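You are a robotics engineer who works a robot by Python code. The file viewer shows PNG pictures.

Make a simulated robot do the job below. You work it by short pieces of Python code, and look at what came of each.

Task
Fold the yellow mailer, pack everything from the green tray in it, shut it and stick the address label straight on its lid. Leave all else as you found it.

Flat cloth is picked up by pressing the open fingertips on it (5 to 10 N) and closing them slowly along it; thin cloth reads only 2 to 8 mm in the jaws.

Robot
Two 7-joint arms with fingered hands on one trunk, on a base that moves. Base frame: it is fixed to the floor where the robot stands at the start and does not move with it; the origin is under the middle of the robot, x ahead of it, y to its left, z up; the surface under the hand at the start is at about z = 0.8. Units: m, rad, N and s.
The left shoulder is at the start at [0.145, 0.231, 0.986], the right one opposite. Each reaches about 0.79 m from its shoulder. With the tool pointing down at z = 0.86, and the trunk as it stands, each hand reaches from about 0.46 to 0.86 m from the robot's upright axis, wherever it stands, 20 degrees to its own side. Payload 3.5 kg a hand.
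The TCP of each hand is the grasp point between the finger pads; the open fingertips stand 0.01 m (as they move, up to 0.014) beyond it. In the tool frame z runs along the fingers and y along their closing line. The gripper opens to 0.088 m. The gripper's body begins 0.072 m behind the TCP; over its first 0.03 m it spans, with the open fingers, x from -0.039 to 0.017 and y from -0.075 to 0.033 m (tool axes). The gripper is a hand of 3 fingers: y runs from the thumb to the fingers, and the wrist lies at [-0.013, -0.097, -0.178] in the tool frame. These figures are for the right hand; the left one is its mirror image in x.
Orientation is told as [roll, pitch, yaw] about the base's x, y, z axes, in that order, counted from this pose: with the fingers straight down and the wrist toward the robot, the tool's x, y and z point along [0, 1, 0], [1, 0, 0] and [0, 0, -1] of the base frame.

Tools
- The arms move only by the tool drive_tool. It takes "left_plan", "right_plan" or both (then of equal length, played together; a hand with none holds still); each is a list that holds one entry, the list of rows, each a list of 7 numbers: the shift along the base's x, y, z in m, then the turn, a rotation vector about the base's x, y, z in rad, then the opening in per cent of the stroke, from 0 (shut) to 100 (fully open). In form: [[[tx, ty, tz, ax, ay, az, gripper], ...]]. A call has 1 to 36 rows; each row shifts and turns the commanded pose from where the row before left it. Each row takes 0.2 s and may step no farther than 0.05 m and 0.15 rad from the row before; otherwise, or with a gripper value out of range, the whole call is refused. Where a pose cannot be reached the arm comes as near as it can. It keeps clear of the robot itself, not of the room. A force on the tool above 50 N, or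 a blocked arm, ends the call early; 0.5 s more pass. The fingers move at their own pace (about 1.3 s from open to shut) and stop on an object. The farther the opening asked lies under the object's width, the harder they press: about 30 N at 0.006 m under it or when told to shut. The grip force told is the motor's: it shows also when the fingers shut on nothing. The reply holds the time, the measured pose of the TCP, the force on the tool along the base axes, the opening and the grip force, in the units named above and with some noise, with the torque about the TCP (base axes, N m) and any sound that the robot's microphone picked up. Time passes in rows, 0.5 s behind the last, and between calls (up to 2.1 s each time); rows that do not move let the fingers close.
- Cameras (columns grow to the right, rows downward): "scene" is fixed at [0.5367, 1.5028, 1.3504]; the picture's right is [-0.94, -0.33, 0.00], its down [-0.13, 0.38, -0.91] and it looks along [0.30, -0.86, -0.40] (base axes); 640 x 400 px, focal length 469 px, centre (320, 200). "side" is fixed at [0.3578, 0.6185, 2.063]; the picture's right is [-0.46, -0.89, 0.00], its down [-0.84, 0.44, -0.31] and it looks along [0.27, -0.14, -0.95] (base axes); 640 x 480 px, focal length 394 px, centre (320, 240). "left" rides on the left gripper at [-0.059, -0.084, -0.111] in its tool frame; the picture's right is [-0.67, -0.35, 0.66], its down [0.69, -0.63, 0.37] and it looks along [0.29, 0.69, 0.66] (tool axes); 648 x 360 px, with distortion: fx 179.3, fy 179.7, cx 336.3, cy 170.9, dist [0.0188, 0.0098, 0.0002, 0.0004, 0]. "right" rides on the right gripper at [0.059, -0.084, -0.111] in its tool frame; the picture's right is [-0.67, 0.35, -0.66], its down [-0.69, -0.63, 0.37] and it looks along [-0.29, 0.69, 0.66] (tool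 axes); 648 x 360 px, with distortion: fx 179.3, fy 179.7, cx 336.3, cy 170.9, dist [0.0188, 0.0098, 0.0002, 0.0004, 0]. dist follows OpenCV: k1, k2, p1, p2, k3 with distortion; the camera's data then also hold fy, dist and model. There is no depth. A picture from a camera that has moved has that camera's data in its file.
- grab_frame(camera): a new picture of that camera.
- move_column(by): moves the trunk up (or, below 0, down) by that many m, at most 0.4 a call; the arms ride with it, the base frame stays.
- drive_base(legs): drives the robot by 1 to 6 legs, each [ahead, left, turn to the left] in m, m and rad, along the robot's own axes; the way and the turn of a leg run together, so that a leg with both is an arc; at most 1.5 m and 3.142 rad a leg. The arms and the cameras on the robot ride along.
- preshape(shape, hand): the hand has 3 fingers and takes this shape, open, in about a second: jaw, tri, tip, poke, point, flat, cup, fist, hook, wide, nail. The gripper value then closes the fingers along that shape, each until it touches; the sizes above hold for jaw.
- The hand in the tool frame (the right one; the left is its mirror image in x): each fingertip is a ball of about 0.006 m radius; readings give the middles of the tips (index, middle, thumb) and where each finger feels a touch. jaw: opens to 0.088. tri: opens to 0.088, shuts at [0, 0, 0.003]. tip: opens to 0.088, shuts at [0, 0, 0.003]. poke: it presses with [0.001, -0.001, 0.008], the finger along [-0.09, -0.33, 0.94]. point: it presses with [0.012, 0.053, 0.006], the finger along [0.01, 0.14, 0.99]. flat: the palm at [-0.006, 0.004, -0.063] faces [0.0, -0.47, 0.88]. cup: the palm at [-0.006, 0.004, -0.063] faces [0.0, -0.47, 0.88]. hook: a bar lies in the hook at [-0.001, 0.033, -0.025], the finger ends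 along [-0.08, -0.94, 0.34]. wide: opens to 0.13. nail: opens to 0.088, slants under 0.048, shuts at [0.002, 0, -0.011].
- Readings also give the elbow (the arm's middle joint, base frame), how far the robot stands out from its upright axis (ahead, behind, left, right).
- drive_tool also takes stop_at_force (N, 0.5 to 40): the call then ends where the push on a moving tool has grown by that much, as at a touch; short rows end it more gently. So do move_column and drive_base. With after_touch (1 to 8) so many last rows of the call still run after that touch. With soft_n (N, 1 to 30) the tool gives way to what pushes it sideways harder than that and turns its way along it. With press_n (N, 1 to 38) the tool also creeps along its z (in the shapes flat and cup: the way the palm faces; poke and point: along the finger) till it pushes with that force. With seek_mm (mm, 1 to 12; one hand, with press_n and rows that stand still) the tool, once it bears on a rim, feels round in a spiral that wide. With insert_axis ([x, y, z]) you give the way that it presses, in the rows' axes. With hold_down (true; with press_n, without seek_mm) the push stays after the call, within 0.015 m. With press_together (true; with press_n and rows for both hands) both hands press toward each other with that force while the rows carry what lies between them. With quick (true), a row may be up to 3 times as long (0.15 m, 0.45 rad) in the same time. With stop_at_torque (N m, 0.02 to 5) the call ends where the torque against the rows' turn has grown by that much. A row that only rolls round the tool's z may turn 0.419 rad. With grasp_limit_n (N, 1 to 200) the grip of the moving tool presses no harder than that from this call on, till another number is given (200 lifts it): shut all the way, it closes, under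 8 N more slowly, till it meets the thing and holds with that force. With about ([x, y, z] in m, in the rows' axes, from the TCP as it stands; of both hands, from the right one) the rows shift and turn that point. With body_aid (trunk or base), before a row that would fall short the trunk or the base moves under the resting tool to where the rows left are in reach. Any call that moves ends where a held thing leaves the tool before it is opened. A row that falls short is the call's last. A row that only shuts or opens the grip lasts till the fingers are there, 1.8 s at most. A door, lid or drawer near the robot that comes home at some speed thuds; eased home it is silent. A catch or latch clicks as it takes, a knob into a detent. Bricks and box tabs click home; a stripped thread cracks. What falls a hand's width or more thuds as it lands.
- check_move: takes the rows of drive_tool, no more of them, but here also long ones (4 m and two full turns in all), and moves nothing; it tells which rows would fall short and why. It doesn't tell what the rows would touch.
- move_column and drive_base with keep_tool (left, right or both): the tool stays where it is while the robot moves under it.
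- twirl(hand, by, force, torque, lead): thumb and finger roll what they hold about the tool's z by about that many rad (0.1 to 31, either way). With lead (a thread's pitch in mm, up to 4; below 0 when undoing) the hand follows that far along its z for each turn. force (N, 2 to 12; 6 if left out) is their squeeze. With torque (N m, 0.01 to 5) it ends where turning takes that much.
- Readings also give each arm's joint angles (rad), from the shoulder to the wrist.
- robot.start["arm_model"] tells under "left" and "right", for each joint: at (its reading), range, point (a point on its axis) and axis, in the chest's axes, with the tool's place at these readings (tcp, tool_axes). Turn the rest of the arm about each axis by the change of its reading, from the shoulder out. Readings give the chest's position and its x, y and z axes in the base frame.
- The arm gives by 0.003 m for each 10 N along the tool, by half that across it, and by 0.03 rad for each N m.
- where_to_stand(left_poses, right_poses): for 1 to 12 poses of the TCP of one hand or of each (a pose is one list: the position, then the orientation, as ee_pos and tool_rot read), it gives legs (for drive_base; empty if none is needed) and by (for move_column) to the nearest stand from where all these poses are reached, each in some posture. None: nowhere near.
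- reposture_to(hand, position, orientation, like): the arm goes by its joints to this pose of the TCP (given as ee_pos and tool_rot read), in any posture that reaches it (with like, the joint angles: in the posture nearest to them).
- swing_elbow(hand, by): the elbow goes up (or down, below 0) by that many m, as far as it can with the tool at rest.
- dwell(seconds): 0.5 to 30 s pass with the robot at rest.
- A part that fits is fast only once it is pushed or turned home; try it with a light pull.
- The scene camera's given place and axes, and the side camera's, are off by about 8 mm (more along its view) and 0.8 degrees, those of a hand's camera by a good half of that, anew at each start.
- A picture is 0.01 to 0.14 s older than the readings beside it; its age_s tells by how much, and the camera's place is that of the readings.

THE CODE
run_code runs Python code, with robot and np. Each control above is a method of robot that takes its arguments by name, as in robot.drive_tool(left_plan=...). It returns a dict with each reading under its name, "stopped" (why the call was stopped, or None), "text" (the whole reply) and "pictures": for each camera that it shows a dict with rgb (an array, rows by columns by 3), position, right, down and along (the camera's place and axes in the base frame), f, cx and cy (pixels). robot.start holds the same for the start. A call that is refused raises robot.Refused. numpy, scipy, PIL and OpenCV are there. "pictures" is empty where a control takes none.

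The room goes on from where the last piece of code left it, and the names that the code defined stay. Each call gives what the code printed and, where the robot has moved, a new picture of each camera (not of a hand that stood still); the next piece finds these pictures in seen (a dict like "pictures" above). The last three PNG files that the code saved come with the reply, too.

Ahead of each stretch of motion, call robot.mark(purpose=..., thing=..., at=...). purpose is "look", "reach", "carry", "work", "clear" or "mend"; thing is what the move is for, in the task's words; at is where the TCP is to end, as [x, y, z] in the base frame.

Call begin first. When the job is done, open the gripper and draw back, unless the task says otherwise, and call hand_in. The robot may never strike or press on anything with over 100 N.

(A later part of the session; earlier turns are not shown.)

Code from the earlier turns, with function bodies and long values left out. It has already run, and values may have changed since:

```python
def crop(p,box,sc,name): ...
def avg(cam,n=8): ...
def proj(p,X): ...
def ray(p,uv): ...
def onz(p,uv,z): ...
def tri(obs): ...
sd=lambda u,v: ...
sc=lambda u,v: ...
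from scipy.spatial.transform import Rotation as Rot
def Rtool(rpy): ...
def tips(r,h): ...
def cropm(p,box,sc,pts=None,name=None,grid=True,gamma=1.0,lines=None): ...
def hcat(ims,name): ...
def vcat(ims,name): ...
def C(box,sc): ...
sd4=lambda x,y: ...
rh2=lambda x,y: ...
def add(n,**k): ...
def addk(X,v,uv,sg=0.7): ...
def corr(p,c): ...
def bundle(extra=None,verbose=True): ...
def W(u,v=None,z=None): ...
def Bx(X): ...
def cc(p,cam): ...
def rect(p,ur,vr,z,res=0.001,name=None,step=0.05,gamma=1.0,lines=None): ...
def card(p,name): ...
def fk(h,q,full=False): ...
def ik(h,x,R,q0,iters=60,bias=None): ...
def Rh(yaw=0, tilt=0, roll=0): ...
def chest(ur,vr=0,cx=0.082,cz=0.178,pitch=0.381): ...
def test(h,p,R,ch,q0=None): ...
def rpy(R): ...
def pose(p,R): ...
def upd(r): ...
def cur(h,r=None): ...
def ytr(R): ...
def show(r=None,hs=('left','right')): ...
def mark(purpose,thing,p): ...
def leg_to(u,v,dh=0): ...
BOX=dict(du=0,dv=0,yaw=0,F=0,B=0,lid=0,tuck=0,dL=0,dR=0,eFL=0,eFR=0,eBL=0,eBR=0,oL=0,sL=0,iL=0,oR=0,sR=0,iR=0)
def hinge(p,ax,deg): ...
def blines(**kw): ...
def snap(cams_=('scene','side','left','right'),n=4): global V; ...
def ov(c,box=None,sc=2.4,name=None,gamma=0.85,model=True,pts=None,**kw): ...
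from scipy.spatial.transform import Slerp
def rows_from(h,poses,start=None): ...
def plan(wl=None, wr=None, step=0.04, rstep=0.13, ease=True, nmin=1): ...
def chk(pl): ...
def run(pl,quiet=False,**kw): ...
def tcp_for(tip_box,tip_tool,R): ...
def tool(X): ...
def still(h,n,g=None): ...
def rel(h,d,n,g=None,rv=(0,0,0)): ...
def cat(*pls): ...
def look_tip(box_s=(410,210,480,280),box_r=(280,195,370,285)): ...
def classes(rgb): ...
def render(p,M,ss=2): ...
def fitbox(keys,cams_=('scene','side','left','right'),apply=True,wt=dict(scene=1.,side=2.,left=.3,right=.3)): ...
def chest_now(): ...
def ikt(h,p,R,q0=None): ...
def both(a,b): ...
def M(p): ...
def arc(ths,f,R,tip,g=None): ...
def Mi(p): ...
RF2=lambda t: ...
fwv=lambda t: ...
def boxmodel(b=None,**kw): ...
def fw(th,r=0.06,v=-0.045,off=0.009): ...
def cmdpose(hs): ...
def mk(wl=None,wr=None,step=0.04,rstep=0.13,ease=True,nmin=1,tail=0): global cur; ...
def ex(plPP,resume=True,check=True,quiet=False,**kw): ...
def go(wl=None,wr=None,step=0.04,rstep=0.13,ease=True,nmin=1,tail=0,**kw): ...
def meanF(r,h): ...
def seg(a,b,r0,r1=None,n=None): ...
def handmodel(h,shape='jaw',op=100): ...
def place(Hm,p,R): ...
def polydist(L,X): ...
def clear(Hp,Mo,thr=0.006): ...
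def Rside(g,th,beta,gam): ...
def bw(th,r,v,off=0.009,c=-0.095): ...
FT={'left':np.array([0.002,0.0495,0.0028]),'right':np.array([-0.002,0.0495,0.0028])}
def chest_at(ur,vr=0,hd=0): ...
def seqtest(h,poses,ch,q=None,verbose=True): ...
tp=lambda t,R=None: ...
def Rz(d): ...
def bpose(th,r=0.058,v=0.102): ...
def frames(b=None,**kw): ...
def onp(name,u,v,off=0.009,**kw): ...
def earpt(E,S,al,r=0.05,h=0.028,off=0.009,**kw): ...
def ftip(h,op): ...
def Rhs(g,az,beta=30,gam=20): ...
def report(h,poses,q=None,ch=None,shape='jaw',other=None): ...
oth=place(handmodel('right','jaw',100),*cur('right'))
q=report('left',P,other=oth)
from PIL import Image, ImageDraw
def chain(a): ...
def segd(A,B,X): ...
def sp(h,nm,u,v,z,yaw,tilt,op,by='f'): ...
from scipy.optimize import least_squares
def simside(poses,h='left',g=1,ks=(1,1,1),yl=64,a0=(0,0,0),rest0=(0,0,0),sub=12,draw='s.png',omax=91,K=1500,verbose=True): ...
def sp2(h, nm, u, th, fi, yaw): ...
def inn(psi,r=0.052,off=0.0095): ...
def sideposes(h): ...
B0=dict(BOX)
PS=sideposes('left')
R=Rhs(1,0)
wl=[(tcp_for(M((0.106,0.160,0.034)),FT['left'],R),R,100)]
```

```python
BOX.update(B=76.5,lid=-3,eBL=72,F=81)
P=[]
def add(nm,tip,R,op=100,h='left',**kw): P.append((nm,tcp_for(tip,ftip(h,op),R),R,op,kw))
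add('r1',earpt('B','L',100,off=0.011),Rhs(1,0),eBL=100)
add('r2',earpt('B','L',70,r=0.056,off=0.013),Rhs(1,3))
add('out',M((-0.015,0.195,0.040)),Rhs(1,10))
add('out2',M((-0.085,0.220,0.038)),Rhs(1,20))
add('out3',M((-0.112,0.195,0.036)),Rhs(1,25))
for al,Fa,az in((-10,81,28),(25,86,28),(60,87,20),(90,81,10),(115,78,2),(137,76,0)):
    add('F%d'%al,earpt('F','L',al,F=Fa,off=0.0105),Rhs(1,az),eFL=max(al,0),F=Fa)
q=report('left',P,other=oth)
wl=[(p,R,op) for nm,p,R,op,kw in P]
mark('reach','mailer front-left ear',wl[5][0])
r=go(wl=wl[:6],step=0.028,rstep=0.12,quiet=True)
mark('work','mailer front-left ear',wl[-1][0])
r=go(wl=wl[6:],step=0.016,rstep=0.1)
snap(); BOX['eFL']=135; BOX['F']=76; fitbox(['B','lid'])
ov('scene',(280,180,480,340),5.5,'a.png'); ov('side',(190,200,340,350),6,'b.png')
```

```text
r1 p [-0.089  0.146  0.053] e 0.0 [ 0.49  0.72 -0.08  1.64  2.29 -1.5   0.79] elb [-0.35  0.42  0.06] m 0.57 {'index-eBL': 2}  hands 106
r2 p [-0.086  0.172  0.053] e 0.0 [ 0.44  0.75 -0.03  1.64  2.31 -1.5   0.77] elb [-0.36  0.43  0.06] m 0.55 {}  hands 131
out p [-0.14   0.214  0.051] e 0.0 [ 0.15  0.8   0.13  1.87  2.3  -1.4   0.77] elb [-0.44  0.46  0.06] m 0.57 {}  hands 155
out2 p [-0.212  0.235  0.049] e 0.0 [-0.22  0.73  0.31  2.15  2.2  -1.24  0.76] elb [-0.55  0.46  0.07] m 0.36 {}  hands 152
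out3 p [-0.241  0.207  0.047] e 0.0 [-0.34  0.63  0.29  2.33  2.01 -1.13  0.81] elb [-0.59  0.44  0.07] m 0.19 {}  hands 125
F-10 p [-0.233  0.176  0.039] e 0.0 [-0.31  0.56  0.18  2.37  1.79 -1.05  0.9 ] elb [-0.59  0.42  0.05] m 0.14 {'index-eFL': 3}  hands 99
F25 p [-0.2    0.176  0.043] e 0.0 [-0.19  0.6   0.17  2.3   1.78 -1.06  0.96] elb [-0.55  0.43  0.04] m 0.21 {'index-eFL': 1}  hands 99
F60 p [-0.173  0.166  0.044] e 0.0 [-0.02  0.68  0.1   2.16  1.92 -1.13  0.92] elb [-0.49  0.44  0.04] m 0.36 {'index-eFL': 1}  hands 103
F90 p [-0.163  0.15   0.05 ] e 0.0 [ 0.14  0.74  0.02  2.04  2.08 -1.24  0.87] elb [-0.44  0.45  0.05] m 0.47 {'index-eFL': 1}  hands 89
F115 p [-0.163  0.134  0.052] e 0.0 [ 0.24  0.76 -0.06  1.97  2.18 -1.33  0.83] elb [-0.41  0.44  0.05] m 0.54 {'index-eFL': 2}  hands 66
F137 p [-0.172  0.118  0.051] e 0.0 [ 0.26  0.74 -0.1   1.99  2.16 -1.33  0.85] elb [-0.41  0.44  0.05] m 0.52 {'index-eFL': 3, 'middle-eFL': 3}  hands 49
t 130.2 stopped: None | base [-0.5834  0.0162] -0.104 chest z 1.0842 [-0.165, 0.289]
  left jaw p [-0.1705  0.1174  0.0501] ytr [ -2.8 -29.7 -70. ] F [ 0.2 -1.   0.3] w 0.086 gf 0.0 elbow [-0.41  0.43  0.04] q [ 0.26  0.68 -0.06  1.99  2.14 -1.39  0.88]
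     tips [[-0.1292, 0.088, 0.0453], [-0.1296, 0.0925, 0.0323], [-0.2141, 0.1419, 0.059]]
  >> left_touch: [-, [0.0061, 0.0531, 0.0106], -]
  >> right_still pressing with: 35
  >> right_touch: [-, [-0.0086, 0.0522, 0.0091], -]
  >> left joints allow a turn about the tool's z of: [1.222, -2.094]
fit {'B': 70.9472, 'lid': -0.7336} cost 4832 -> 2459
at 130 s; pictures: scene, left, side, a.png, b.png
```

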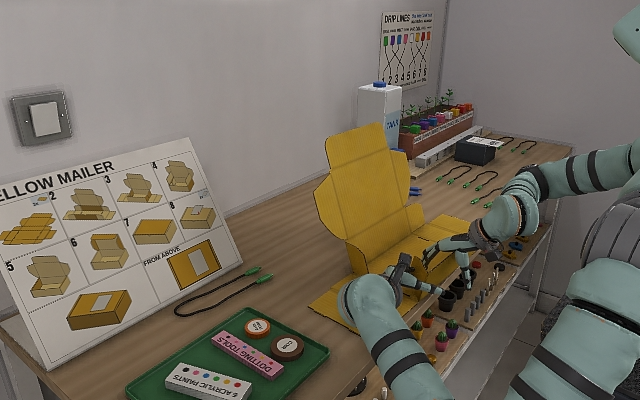

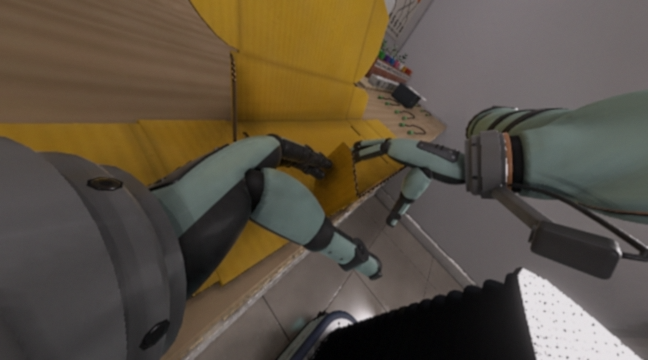

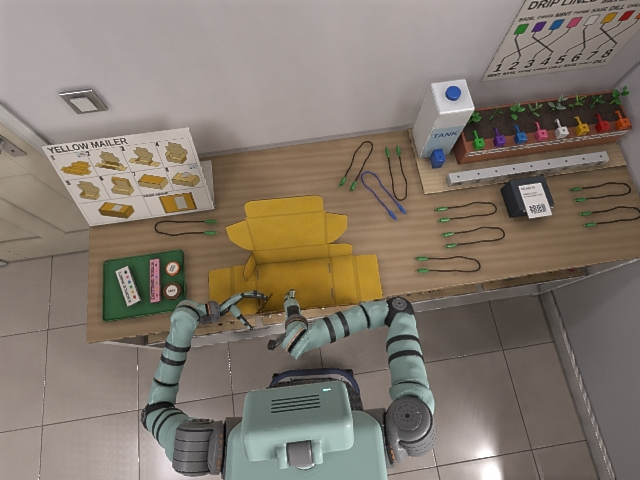

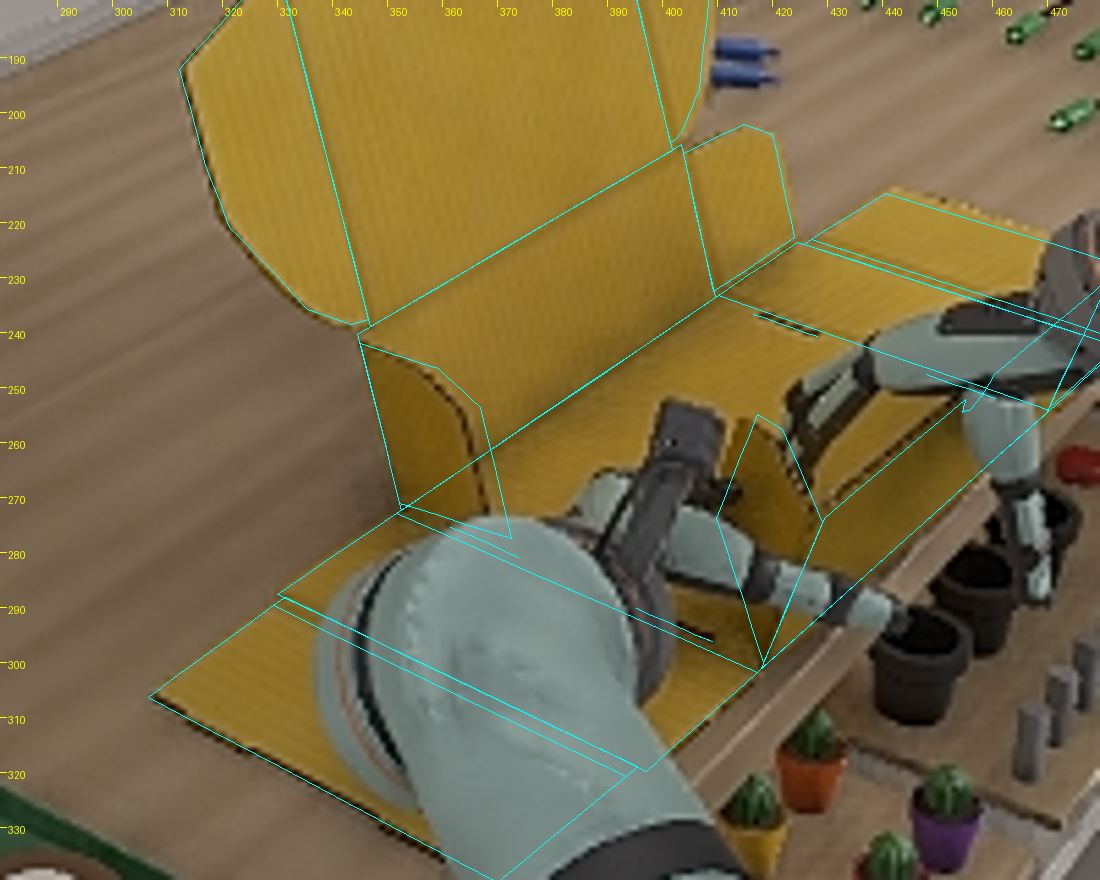

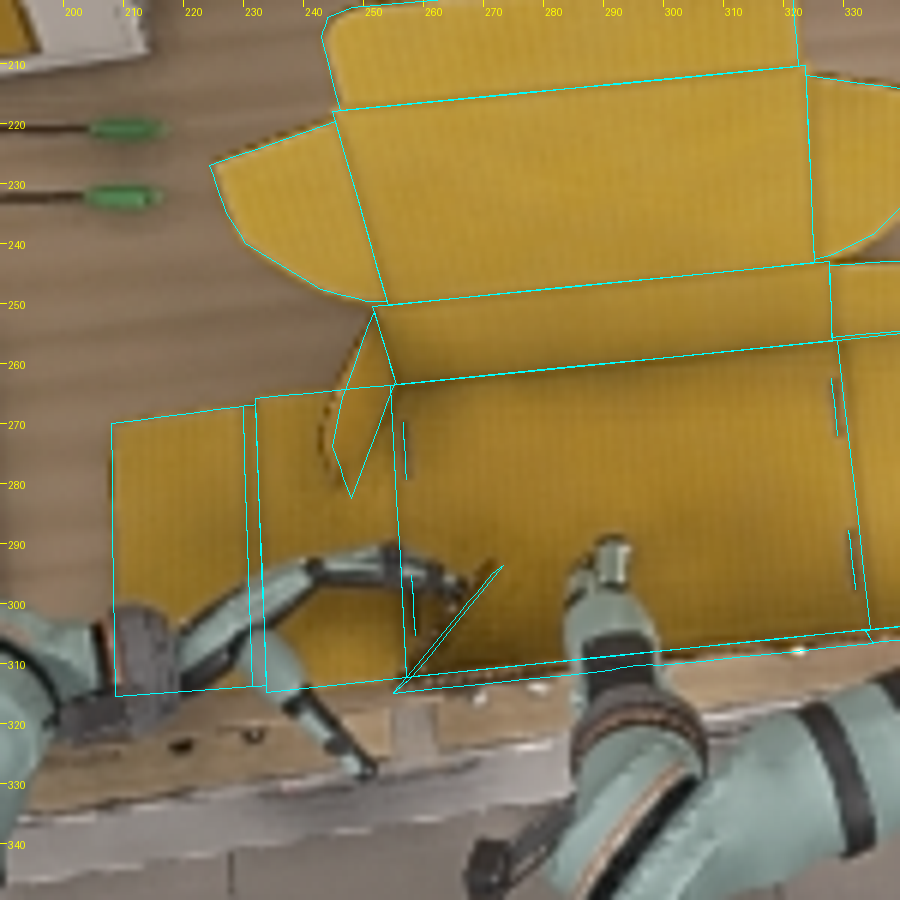

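```python
BOX.update(B=71,lid=-1,eBL=63,eFL=63,F=81)
P=[]
add('r1',earpt('F','L',100,off=0.011),Rhs(1,3),eFL=100)
add('r2',earpt('F','L',65,r=0.056,off=0.013),Rhs(1,12))
Ru=Rh(-55,70,0); S_=Slerp([0,1],Rot.from_matrix([Rhs(1,12),Ru]))
add('r3',M((-0.075,0.215,0.055)),S_(0.35).as_matrix(),90)
add('r4',np.array([-0.185,0.262,0.05]),S_(0.8).as_matrix(),80)
q=report('left',P,other=oth)
pr,Rr=cur('right'); print(pr,cmdpose(['right'])['right'][0])
```

```text
r1 p [-0.16   0.147  0.05 ] e 0.0 [ 0.23  0.71  0.    1.95  2.19 -1.4   0.85] elb [-0.42  0.44  0.04] m 0.56 {'index-eFL': 2}  hands 80
r2 p [-0.167  0.174  0.049] e 0.0 [ 0.08  0.7   0.11  2.05  2.11 -1.31  0.87] elb [-0.46  0.45  0.04] m 0.47 {'index-eFL': 1}  hands 114
r3 p [-0.196  0.231  0.043] e 0.0 [-0.15  0.47  0.39  2.13  2.17 -1.34  0.21] elb [-0.55  0.4   0.02] m 0.38 {}  hands 162
r4 p [-0.207  0.274  0.018] e 0.0 [-0.16  0.16  0.6   1.97  2.5  -1.59 -0.66] elb [-0.57  0.32 -0.01] m 0.36 {}  hands 184
[-0.1716  0.0178  0.009 ] [-0.1746  0.0177 -0.008 ]
at 130 s; pictures: scene, side
```

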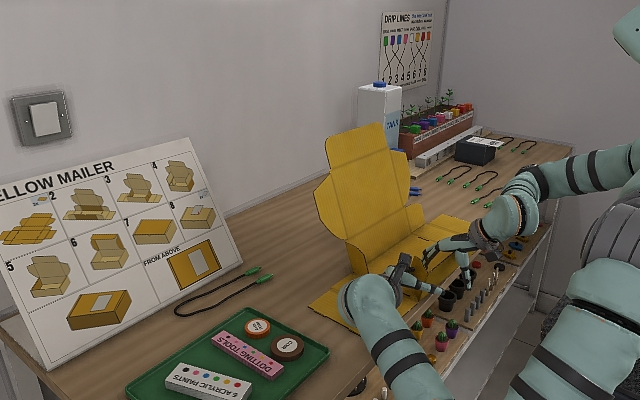

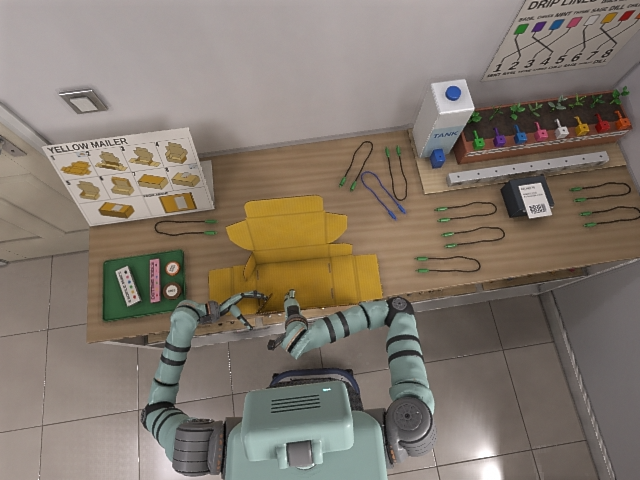

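```python
wl=[(p,R,op) for nm,p,R,op,kw in P]
wr=[(None,None,100),(None,None,100),(np.array([-0.172,0.018,0.010]),None,100),(np.array([-0.176,0.018,0.017]),None,100)]
mark('clear','mailer front-left ear',wl[-1][0])
r=go(wl=wl,wr=wr,step=0.02,rstep=0.13)
leg=leg_to(-0.5834-0.078,0.016,-0.104); print(leg)
mark('carry','mailer (tow over the table edge)',(-0.254,0.018,0.017))
r=upd(robot.drive_base(legs=[leg])); show()
snap(); BOX['du']=-0.13; BOX['yaw']=-1; fitbox(['du','dv','yaw','B'])
ov('scene',(280,180,500,350),5,'a.png'); ov('side',(190,200,420,350),4.5,'b.png')
```

```text
t 133.8 stopped: None | base [-0.5834  0.0162] -0.104 chest z 1.0833 [-0.165, 0.289]
  left jaw p [-0.2067  0.2742  0.0177] ytr [-56.1  61.1 -17.1] F [0.5 0.4 0.7] w 0.0686 gf 0.1 elbow [-0.57  0.33 -0.  ] q [-0.19  0.19  0.57  1.98  2.51 -1.54 -0.7 ]
     tips [[-0.1899, 0.2586, 0.0523], [-0.1776, 0.2653, 0.0488], [-0.2257, 0.2838, -0.0183]]
  right jaw p [-0.1751  0.0177  0.0193] ytr [ 0.1 -0.1  0.2] F [-0.1 -1.1 -0.1] w 0.0856 gf 0.1 elbow [-0.24 -0.28  0.16] q [ 1.3   0.41 -1.23  2.11  1.38 -2.34  2.5 ]
     tips [[-0.1263, 0.0225, 0.0172], [-0.1256, 0.0085, 0.0157], [-0.2249, 0.0184, 0.0183]]
  >> left joints allow a turn about the tool's z of: [0.698, -1.571]
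  >> right joints allow a turn about the tool's z of: [0.175, -5.76]
[-0.0775246325744554, -0.008342398007922793, 0.0]
t 139.6 stopped: None | base [-0.6583  0.0204] -0.098 chest z 1.0844 [-0.165, 0.29]
  left jaw p [-0.2833  0.2729  0.0179] ytr [-56.   61.3 -17. ] F [0.7 0.4 0.1] w 0.0686 gf 0.2 elbow [-0.65  0.33 -0.  ] q [-0.19  0.19  0.57  1.98  2.51 -1.54 -0.7 ]
     tips [[-0.2666, 0.2574, 0.0526], [-0.2542, 0.2641, 0.0491], [-0.3022, 0.2824, -0.0182]]
  right jaw p [-0.2527  0.0178  0.0179] ytr [ 0.1 -0.1  0.2] F [ 0.3 -0.8  0.1] w 0.0868 gf 0.0 elbow [-0.32 -0.28  0.16] q [ 1.3   0.4  -1.24  2.11  1.37 -2.34  2.5 ]
     tips [[-0.2053, 0.0225, 0.015], [-0.2022, 0.0073, 0.0151], [-0.3025, 0.0184, 0.0169]]
fit {'du': -0.1372, 'dv': 0.0025, 'yaw': -0.0056, 'B': 69.9569} cost 6188 -> 2867
at 140 s; pictures: scene, right, left, side, a.png, b.png
```

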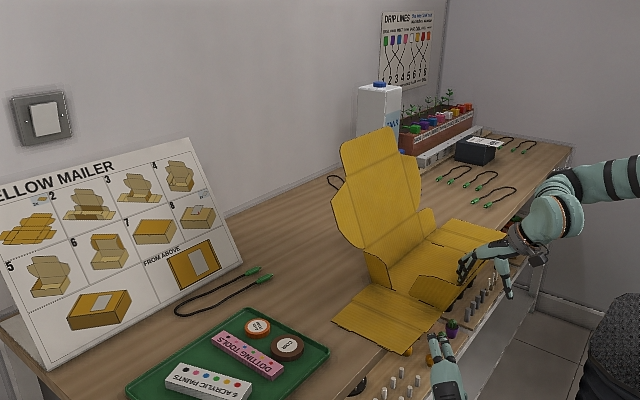

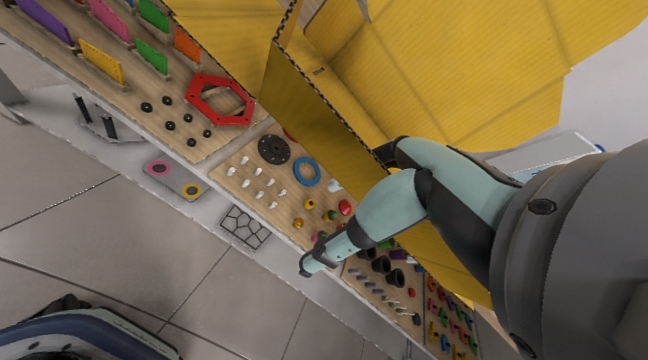

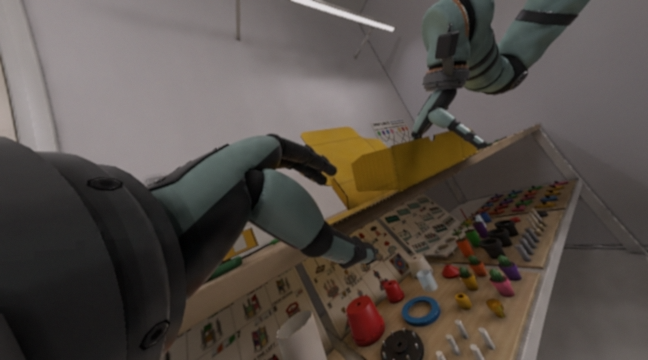

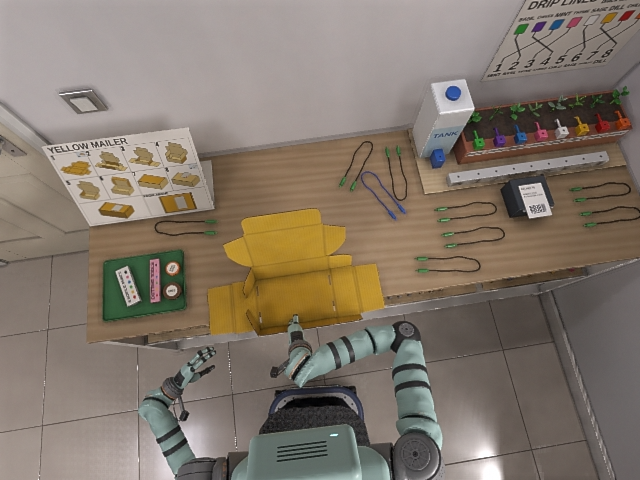

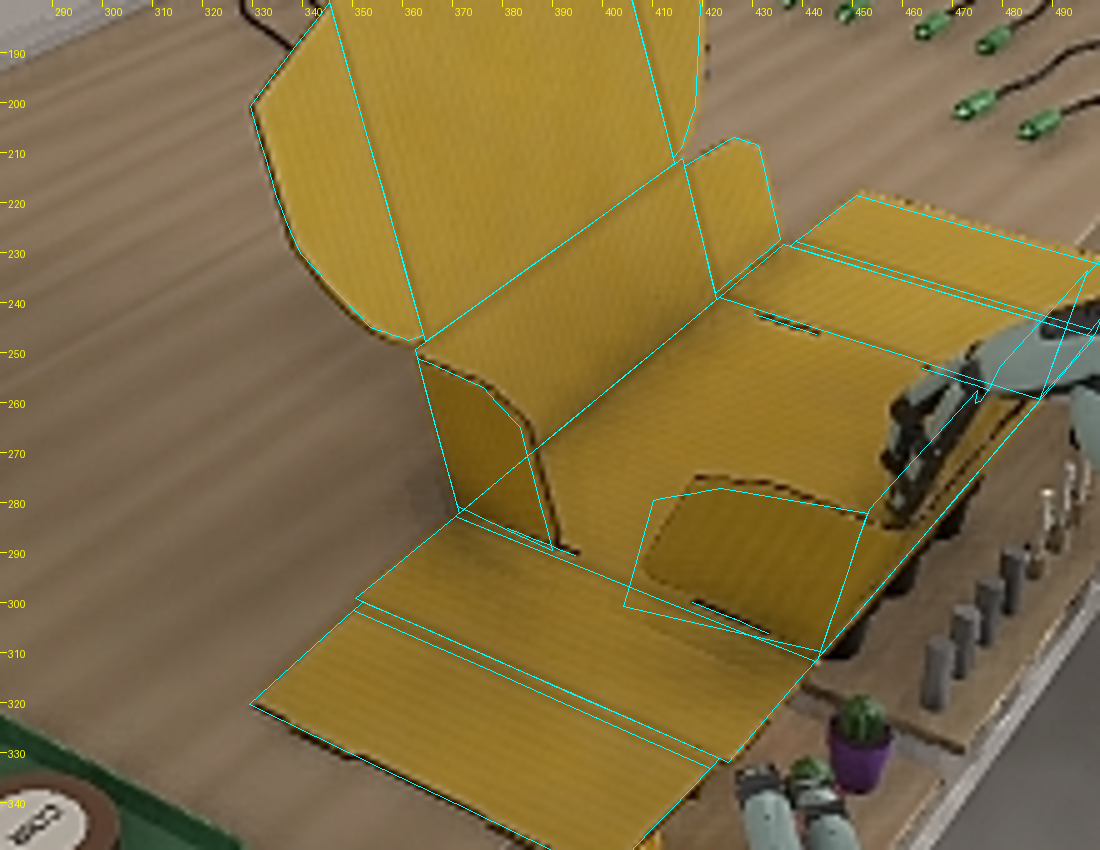

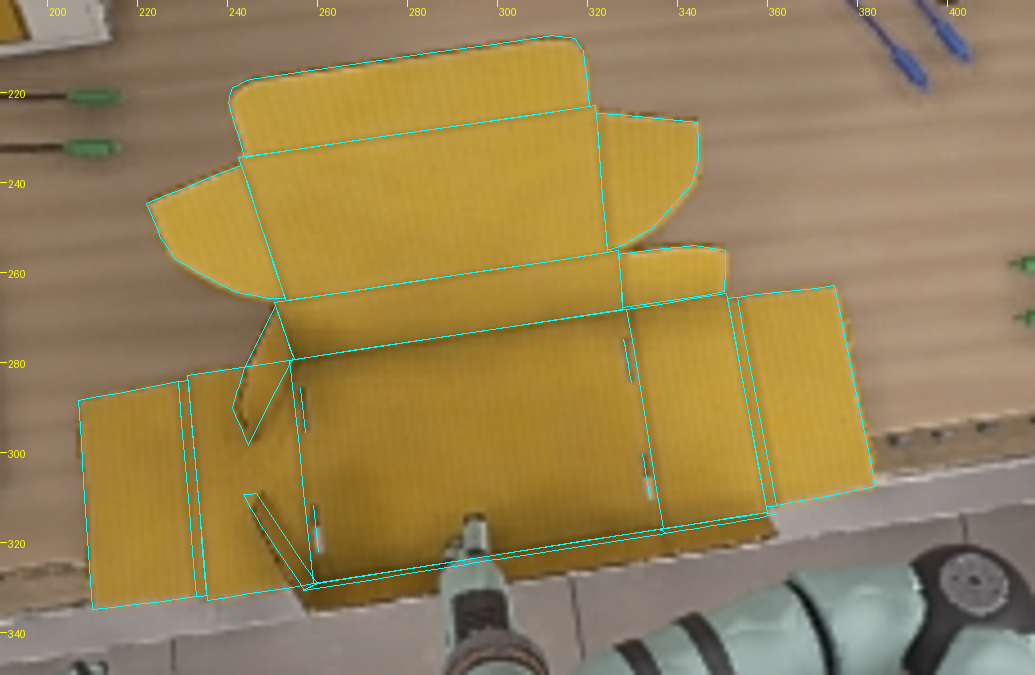

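```python
BOX.update(F=70,eBL=66,eFL=66)
def sideposes(h):
    return [sp(h,'under',-0.061,0.254,-0.028,55,70,75),sp(h,'l1',-0.060,0.247,0.012,55,70,75),sp(h,'l2',-0.057,0.224,0.050,55,70,75),sp(h,'l3',-0.048,0.196,0.082,55,72,70),
      sp2(h,'l4',-0.034,(0.183,0.036),(0.168,0.102),55),sp2(h,'l5',-0.024,(0.160,0.046),(0.143,0.114),57),sp2(h,'l6',-0.015,(0.138,0.052),(0.112,0.124),62),
      sp2(h,'t1',-0.008,(0.133,0.054),inn(140),72),sp2(h,'t2',-0.003,(0.132,0.055),inn(170),84),sp2(h,'t3',0,(0.132,0.054),inn(200),90),
      sp2(h,'t4',0,(0.132,0.046),inn(225,0.05),90),sp2(h,'t5',0,(0.132,0.038),inn(248,0.048),90),sp2(h,'t6',0,(0.132,0.034),inn(268,0.044),90)]
PS=sideposes('left')
pre=[sp('left','pre1',-0.112,0.262,0.0,55,68,78),sp('left','pre2',-0.098,0.259,-0.028,55,70,75)]
Rr=Rh(0,0,0); ph=np.array([-0.215,-0.033,0.016])
report('right',[('mid',np.array([-0.235,0.0,0.02]),Rr,100,{}),('hold',ph,Rr,100,dict(F=83)),('hold',ph-[0,0,0.007],Rr,100,dict(F=83))])
oth=place(handmodel('right','jaw',100),ph-[0,0,0.007],Rr)
kws=[{},{},{},dict(oL=9,sL=4,iL=4),dict(oL=26,sL=10,iL=9),dict(oL=46,sL=15,iL=11),dict(oL=59,sL=23,iL=18),dict(oL=58,sL=36,iL=32),dict(oL=82,sL=24,iL=21),dict(oL=88,sL=28,iL=26),dict(oL=89,sL=42,iL=38),dict(oL=89,sL=57,iL=53),dict(oL=89,sL=72,iL=62),dict(oL=89,sL=94,iL=61),dict(oL=89,sL=100,iL=75)]
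for k in kws[7:]: k.update(eFL=88,eBL=88,F=83)
q=report('left',[(*x,k) for x,k in zip(pre+PS,kws)],other=oth)
```

```text
mid p [-0.235  0.     0.02 ] e 0.0 [ 1.28  0.46 -1.2   2.11  1.34 -2.27  2.39] elb [-0.32 -0.3   0.16] m 0.4 {} 
hold p [-0.215 -0.033  0.016] e 0.0 [ 1.24  0.57 -1.16  2.12  1.26 -2.14  2.24] elb [-0.33 -0.33  0.16] m 0.39 {'index-base': 3, 'index-table': 8, 'middle-base': 3, 'middle-table': 7, 'thumb-F': 3} 
hold p [-0.215 -0.033  0.009] e 0.0 [ 1.22  0.57 -1.17  2.11  1.23 -2.13  2.22] elb [-0.33 -0.33  0.15] m 0.4 {'index-base': -3, 'index-table': 1, 'middle-base': -4, 'middle-table': 0, 'thumb-F': -1} 
pre1 p [-0.261  0.278 -0.036] e 0.0 [-0.06  0.12  0.6   1.69  2.65 -1.78 -1.1 ] elb [-0.61  0.31 -0.02] m 0.22 {}  hands 245
pre2 p [-0.246  0.273 -0.063] e 0.0 [ 0.01  0.12  0.6   1.53  2.68 -1.83 -1.17] elb [-0.59  0.31 -0.02] m 0.19 {}  hands 259
under p [-0.209  0.268 -0.063] e 0.0 [ 0.11  0.14  0.6   1.45  2.62 -1.8  -1.19] elb [-0.56  0.31 -0.02] m 0.24 {}  hands 264
l1 p [-0.208  0.261 -0.023] e 0.0 [ 0.08  0.12  0.59  1.62  2.57 -1.71 -1.1 ] elb [-0.57  0.3  -0.02] m 0.29 {'index-iL': 0, 'middle-iL': 4}  hands 241
l2 p [-0.205  0.238  0.015] e 0.0 [ 0.07  0.08  0.56  1.79  2.47 -1.6  -1.02] elb [-0.57  0.29 -0.03] m 0.39 {'index-iL': 1}  hands 209
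l3 p [-0.195  0.209  0.048] e 0.0 [ 0.1   0.03  0.53  1.9   2.38 -1.51 -0.98] elb [-0.56  0.27 -0.03] m 0.43 {'index-iL': 1}  hands 182
l4 t74 o64 p [-0.18   0.179  0.07 ] e 0.0 [ 0.16 -0.03  0.49  1.93  2.3  -1.45 -0.97] elb [-0.55  0.25 -0.03] m 0.37 {'index-iL': 1}  hands 165
l5 t73 o67 p [-0.17   0.155  0.081] e 0.0 [ 0.2  -0.03  0.44  1.95  2.22 -1.42 -0.93] elb [-0.53  0.25 -0.03] m 0.37 {'index-iL': 0, 'thumb-oL': 1}  hands 152
l6 t67 o74 p [-0.162  0.129  0.089] e 0.0 [ 0.26  0.04  0.36  1.96  2.11 -1.41 -0.8 ] elb [-0.51  0.26 -0.03] m 0.44 {'index-iL': 1, 'thumb-oL': 1}  hands 127
t1 t54 o83 p [-0.155  0.113  0.091] e 0.0 [ 0.38  0.25  0.25  1.92  2.07 -1.48 -0.57] elb [-0.46  0.31 -0.01] m 0.59 {'index-iL': 2, 'middle-iL': 4, 'thumb-oL': 2}  hands 107
t2 t35 o75 p [-0.146  0.104  0.08 ] e 0.0 [ 0.58  0.49  0.06  1.81  2.1  -1.65 -0.38] elb [-0.4   0.36  0.04] m 0.71 {'index-iL': 2, 'middle-iL': 1, 'thumb-eFL': 3, 'thumb-oL': 1}  hands 90
t3 t14 o65 p [-0.139  0.101  0.066] e 0.0 [ 0.77  0.63 -0.17  1.75  2.06 -1.81 -0.21] elb [-0.35  0.37  0.08] m 0.76 {'index-iL': 2, 'middle-iL': 1, 'thumb-oL': 1, 'thumb-sL': 4}  hands 81
t4 t4 o52 p [-0.139  0.105  0.051] e 0.0 [ 0.84  0.67 -0.28  1.76  2.   -1.87 -0.11] elb [-0.33  0.37  0.1 ] m 0.76 {'index-iL': 2, 'middle-iL': 1, 'thumb-oL': 1, 'thumb-sL': 2}  hands 79
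t5 t-1 o34 p [-0.139  0.112  0.04 ] e 0.0 [ 0.86  0.69 -0.34  1.75  1.97 -1.91 -0.06] elb [-0.33  0.38  0.11] m 0.76 {'index-iL': 1, 'middle-iL': 0, 'thumb-eFL': 4, 'thumb-oL': 0, 'thumb-sL': 2}  hands 81
t6 t-2 o16 p [-0.139  0.12   0.036] e 0.0 [ 0.85  0.71 -0.34  1.75  1.97 -1.91 -0.07] elb [-0.33  0.38  0.11] m 0.76 {'index-iL': 1, 'middle-iL': 0, 'thumb-eFL': 3, 'thumb-oL': 0}  hands 88
at 140 s; pictures: none, as the robot has not moved
```

```python
wl=[(p,R,op) for nm,p,R,op in pre]+[(None,None,75)]
wr=[(np.array([-0.236,-0.012,0.020]),Rr,100),(np.array([-0.218,-0.033,0.018]),Rr,100),(np.array([-0.215,-0.033,0.0115]),Rr,100)]
mark('reach','mailer floor (hold) and left side wall',wl[1][0])
r=go(wl=wl,wr=wr,step=0.016,rstep=0.13,quiet=True)
mark('work','mailer floor (hold down)',wr[-1][0])
r=run(still('right',6),press_n=28,hold_down=True)
show(hs=['left'])
snap(); fitbox(['du','dv','yaw','B'])
ov('scene',(280,180,500,350),5,'a.png'); ov('side',(190,200,420,350),4.5,'b.png')
```

```text
t 143.4 stopped: None | base [-0.6584  0.0204] -0.098 chest z 1.0845 [-0.165, 0.29]
  right jaw p [-0.2156 -0.0325  0.0092] ytr [-0.2  2.9  0.1] F [-6.3 -1.6 27.8] w 0.087 gf 0.0 elbow [-0.34 -0.33  0.15] q [ 1.22  0.56 -1.18  2.11  1.16 -2.12  2.23]
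     tips [[-0.1669, -0.0283, 0.0091], [-0.1645, -0.0426, 0.01], [-0.2651, -0.0326, 0.0053]]
  >> left_mean force: [0.06, 0.28, 0.08]
  >> right_mean force: [-4.34, 0.37, 20.05]
  >> right_still pressing with: 28
  >> right_touch: [-, [-0.0079, 0.053, 0.0082], -]
  >> right joints allow a turn about the tool's z of: [0.349, -5.585]
t 143.4 stopped: None | base [-0.6584  0.0204] -0.098 chest z 1.0845 [-0.165, 0.29]
  left jaw p [-0.2475  0.2721 -0.0628] ytr [-55.1  70.2  -0. ] F [-0.7  0.3 -0.3] w 0.0646 gf 0.1 elbow [-0.59  0.31 -0.02] q [ 0.01  0.12  0.59  1.51  2.68 -1.83 -1.18]
     tips [[-0.2415, 0.2557, -0.0272], [-0.2311, 0.264, -0.0276], [-0.2537, 0.2815, -0.1002]]
  >> left_mean force: [0.06, 0.28, 0.08]
  >> right_mean force: [-4.34, 0.37, 20.05]
  >> right_still pressing with: 28
  >> right_touch: [-, [-0.0079, 0.053, 0.0082], -]
  >> right joints allow a turn about the tool's z of: [0.349, -5.585]
fit {'du': -0.1342, 'dv': 0.002, 'yaw': 1.0899, 'B': 69.8208} cost 5088 -> 3661
at 143 s; pictures: scene, right, left, side, a.png, b.png
```

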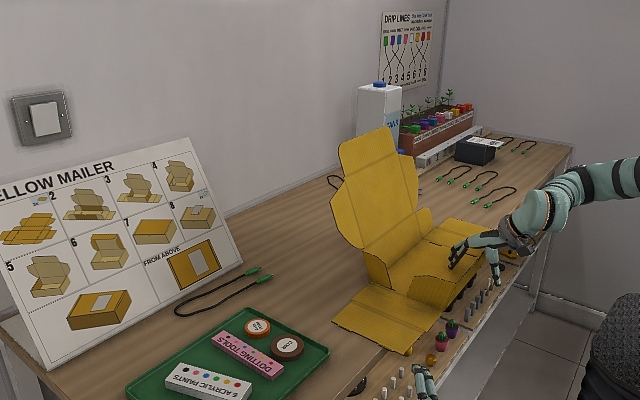

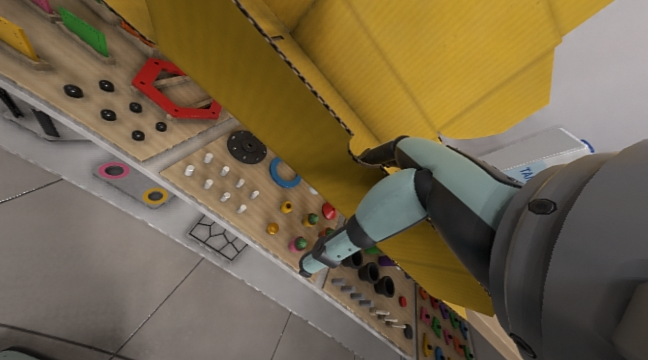

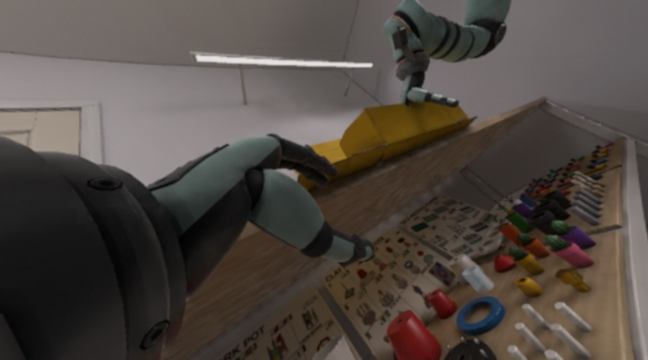

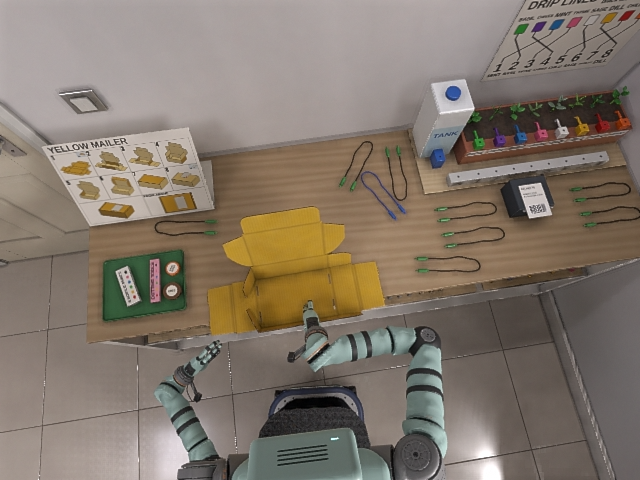

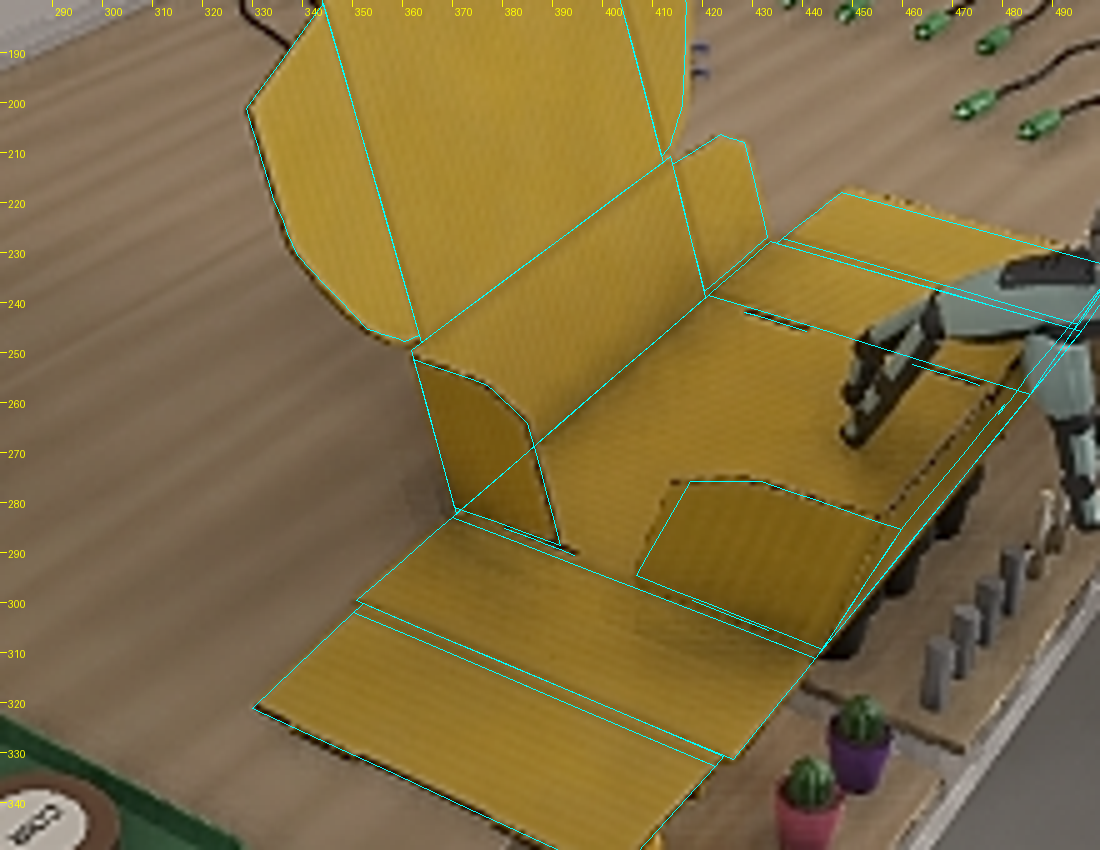

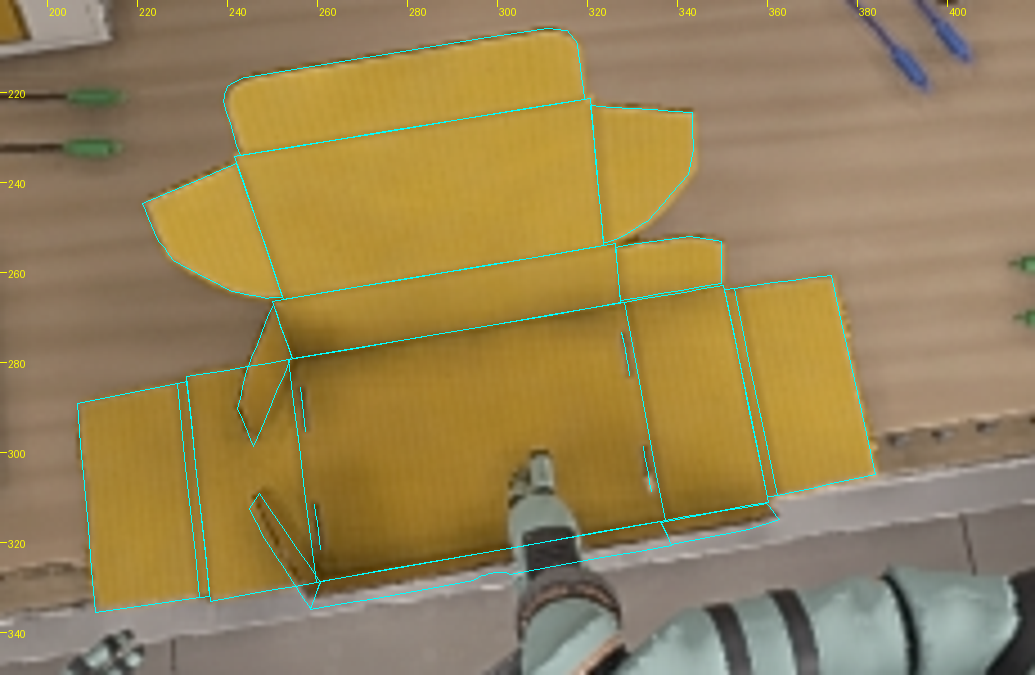

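```python
BOX.update(F=76,dv=0.001)
PS=sideposes('left'); wl=[(p,R,op) for nm,p,R,op in PS]
mark('work','mailer left side wall (raise)',wl[4][0])
r=go(wl=wl[:5],step=0.014,rstep=0.1)
BOX.update(oL=59,sL=23,iL=18)
snap(); 
ov('scene',(280,180,500,350),5,'a.png'); ov('side',(190,200,420,350),4.5,'b.png'); ov('right',(100,0,460,240),3,'c.png')
```

```text
t 147.9 stopped: None | base [-0.6582  0.0204] -0.098 chest z 1.0849 [-0.165, 0.29]
  left jaw p [-0.1812  0.1785  0.0678] ytr [-53.9  74.4   0.1] F [-0.5  1.1  0.7] w 0.057 gf 0.0 elbow [-0.57  0.32 -0.02] q [ 0.06  0.22  0.26  1.92  2.42 -1.11 -1.24]
     tips [[-0.1771, 0.1644, 0.1013], [-0.1663, 0.1736, 0.1012], [-0.1858, 0.1844, 0.0342]]
  >> left_touch: [[-0.0083, 0.0384, 0.0107], -, -]
  >> right_still pressing with: 28
  >> right_touch: [-, [-0.0082, 0.053, 0.0086], -]
  >> left joints allow a turn about the tool's z of: [3.491, -0.698]
at 148 s; pictures: scene, left, side, a.png, b.png, c.png
```

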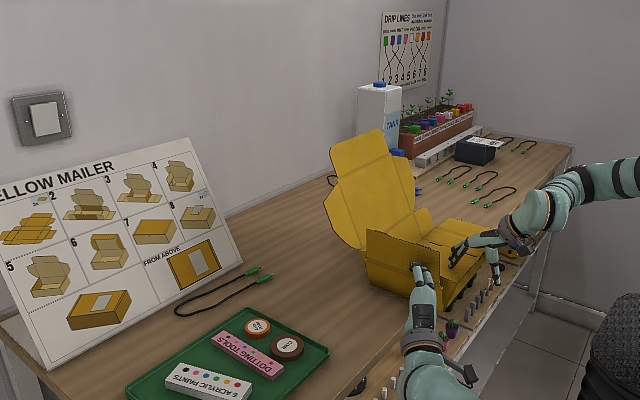

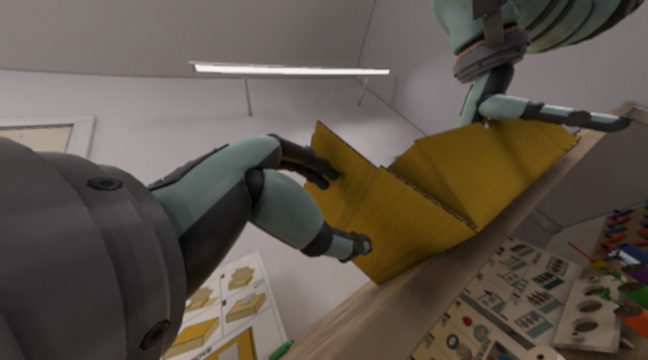

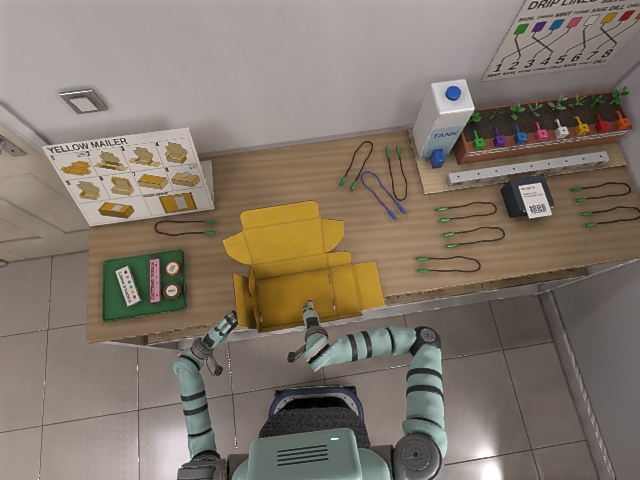

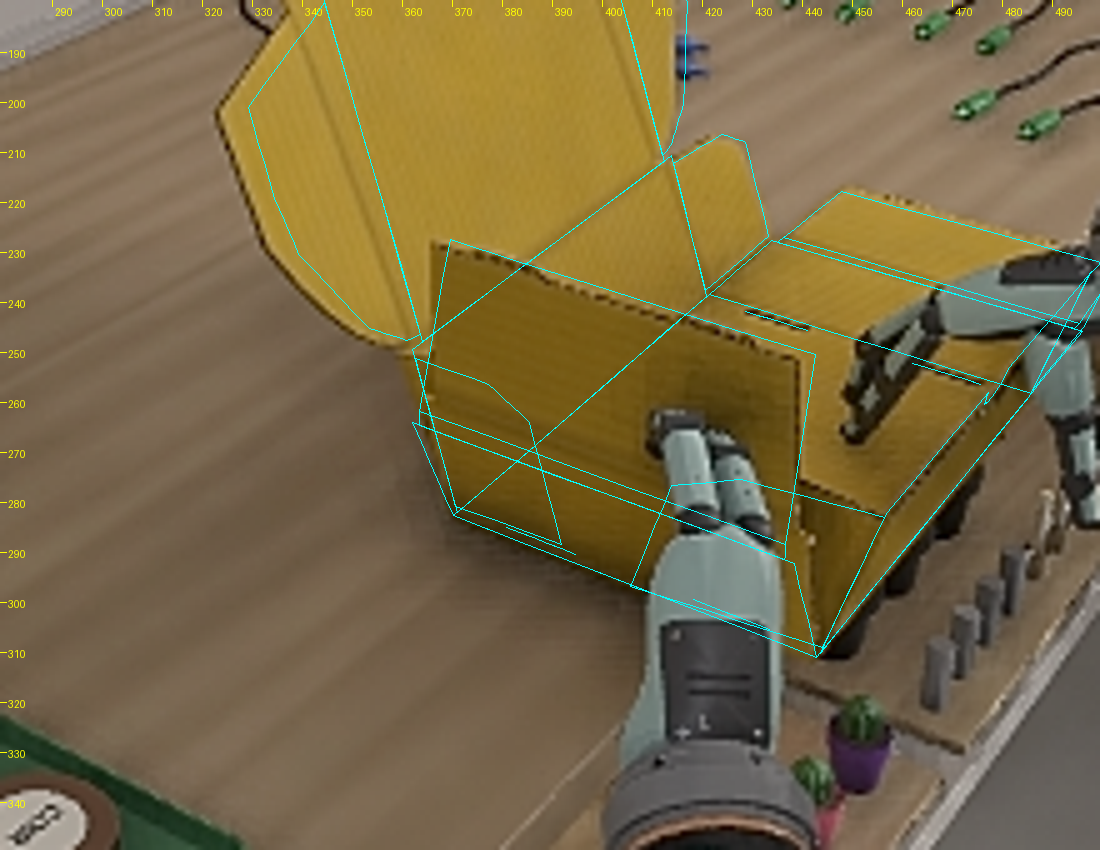

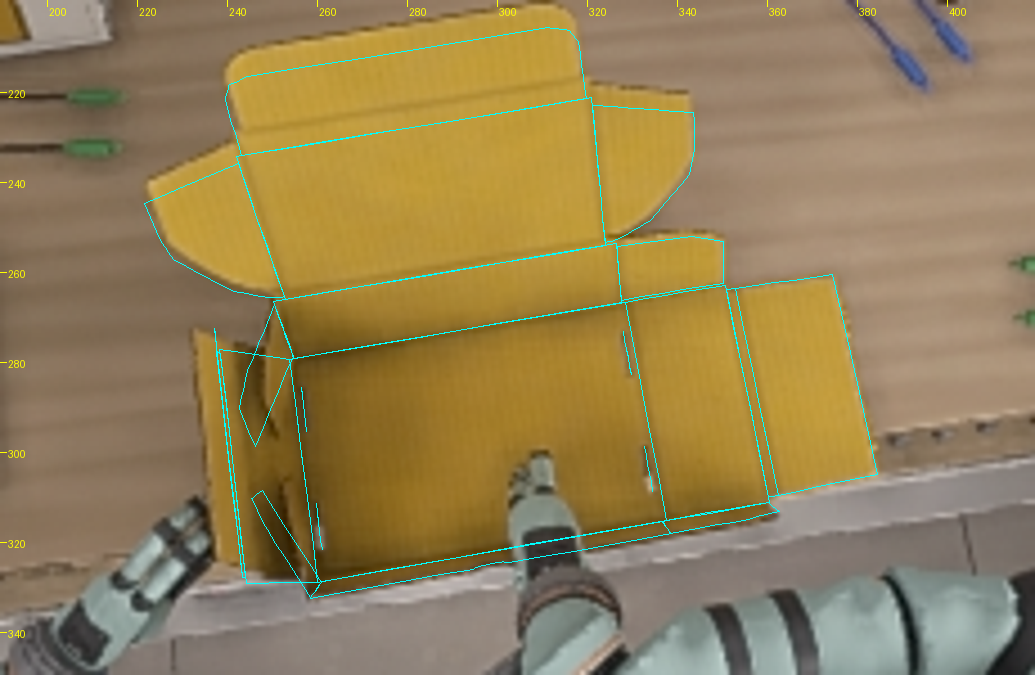

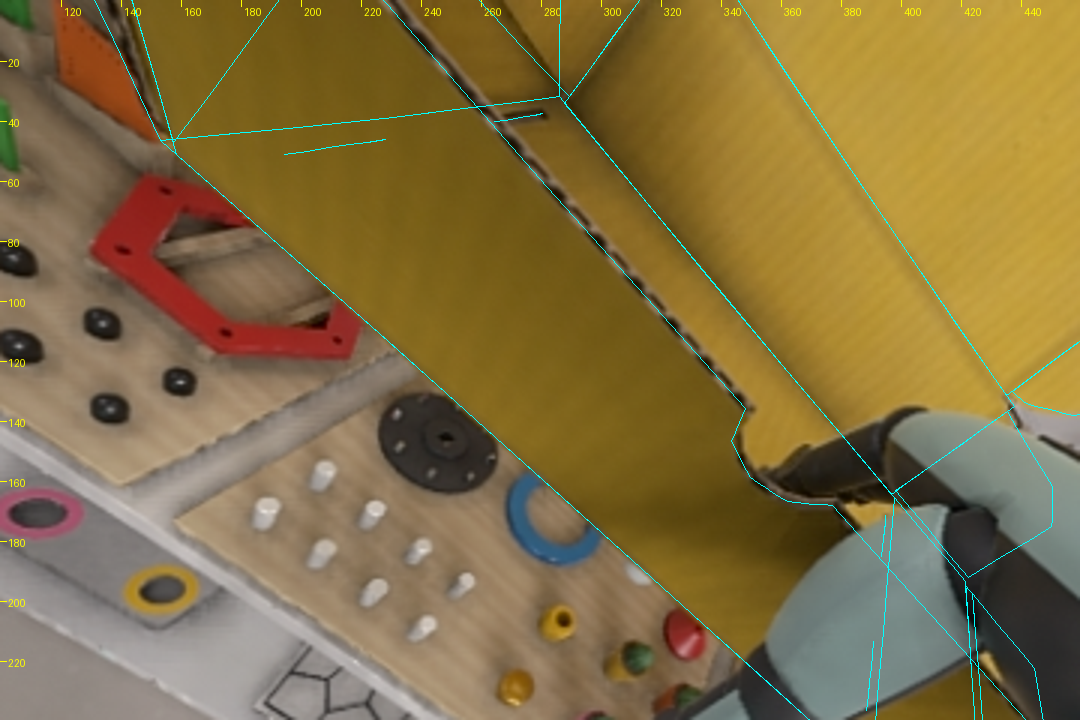

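```python
fitbox(['B','lid','oL','sL','iL'],cams_=('scene','side','left'))
ov('scene',(330,200,480,330),7,'a.png'); ov('left',(260,80,560,320),3.5,'c.png')
```

```text
fit {'B': 62.5947, 'lid': 2.868, 'oL': 64.93, 'sL': 29.2278, 'iL': -10.3453} cost 4631 -> 2041
at 148 s; pictures: a.png, c.png
```

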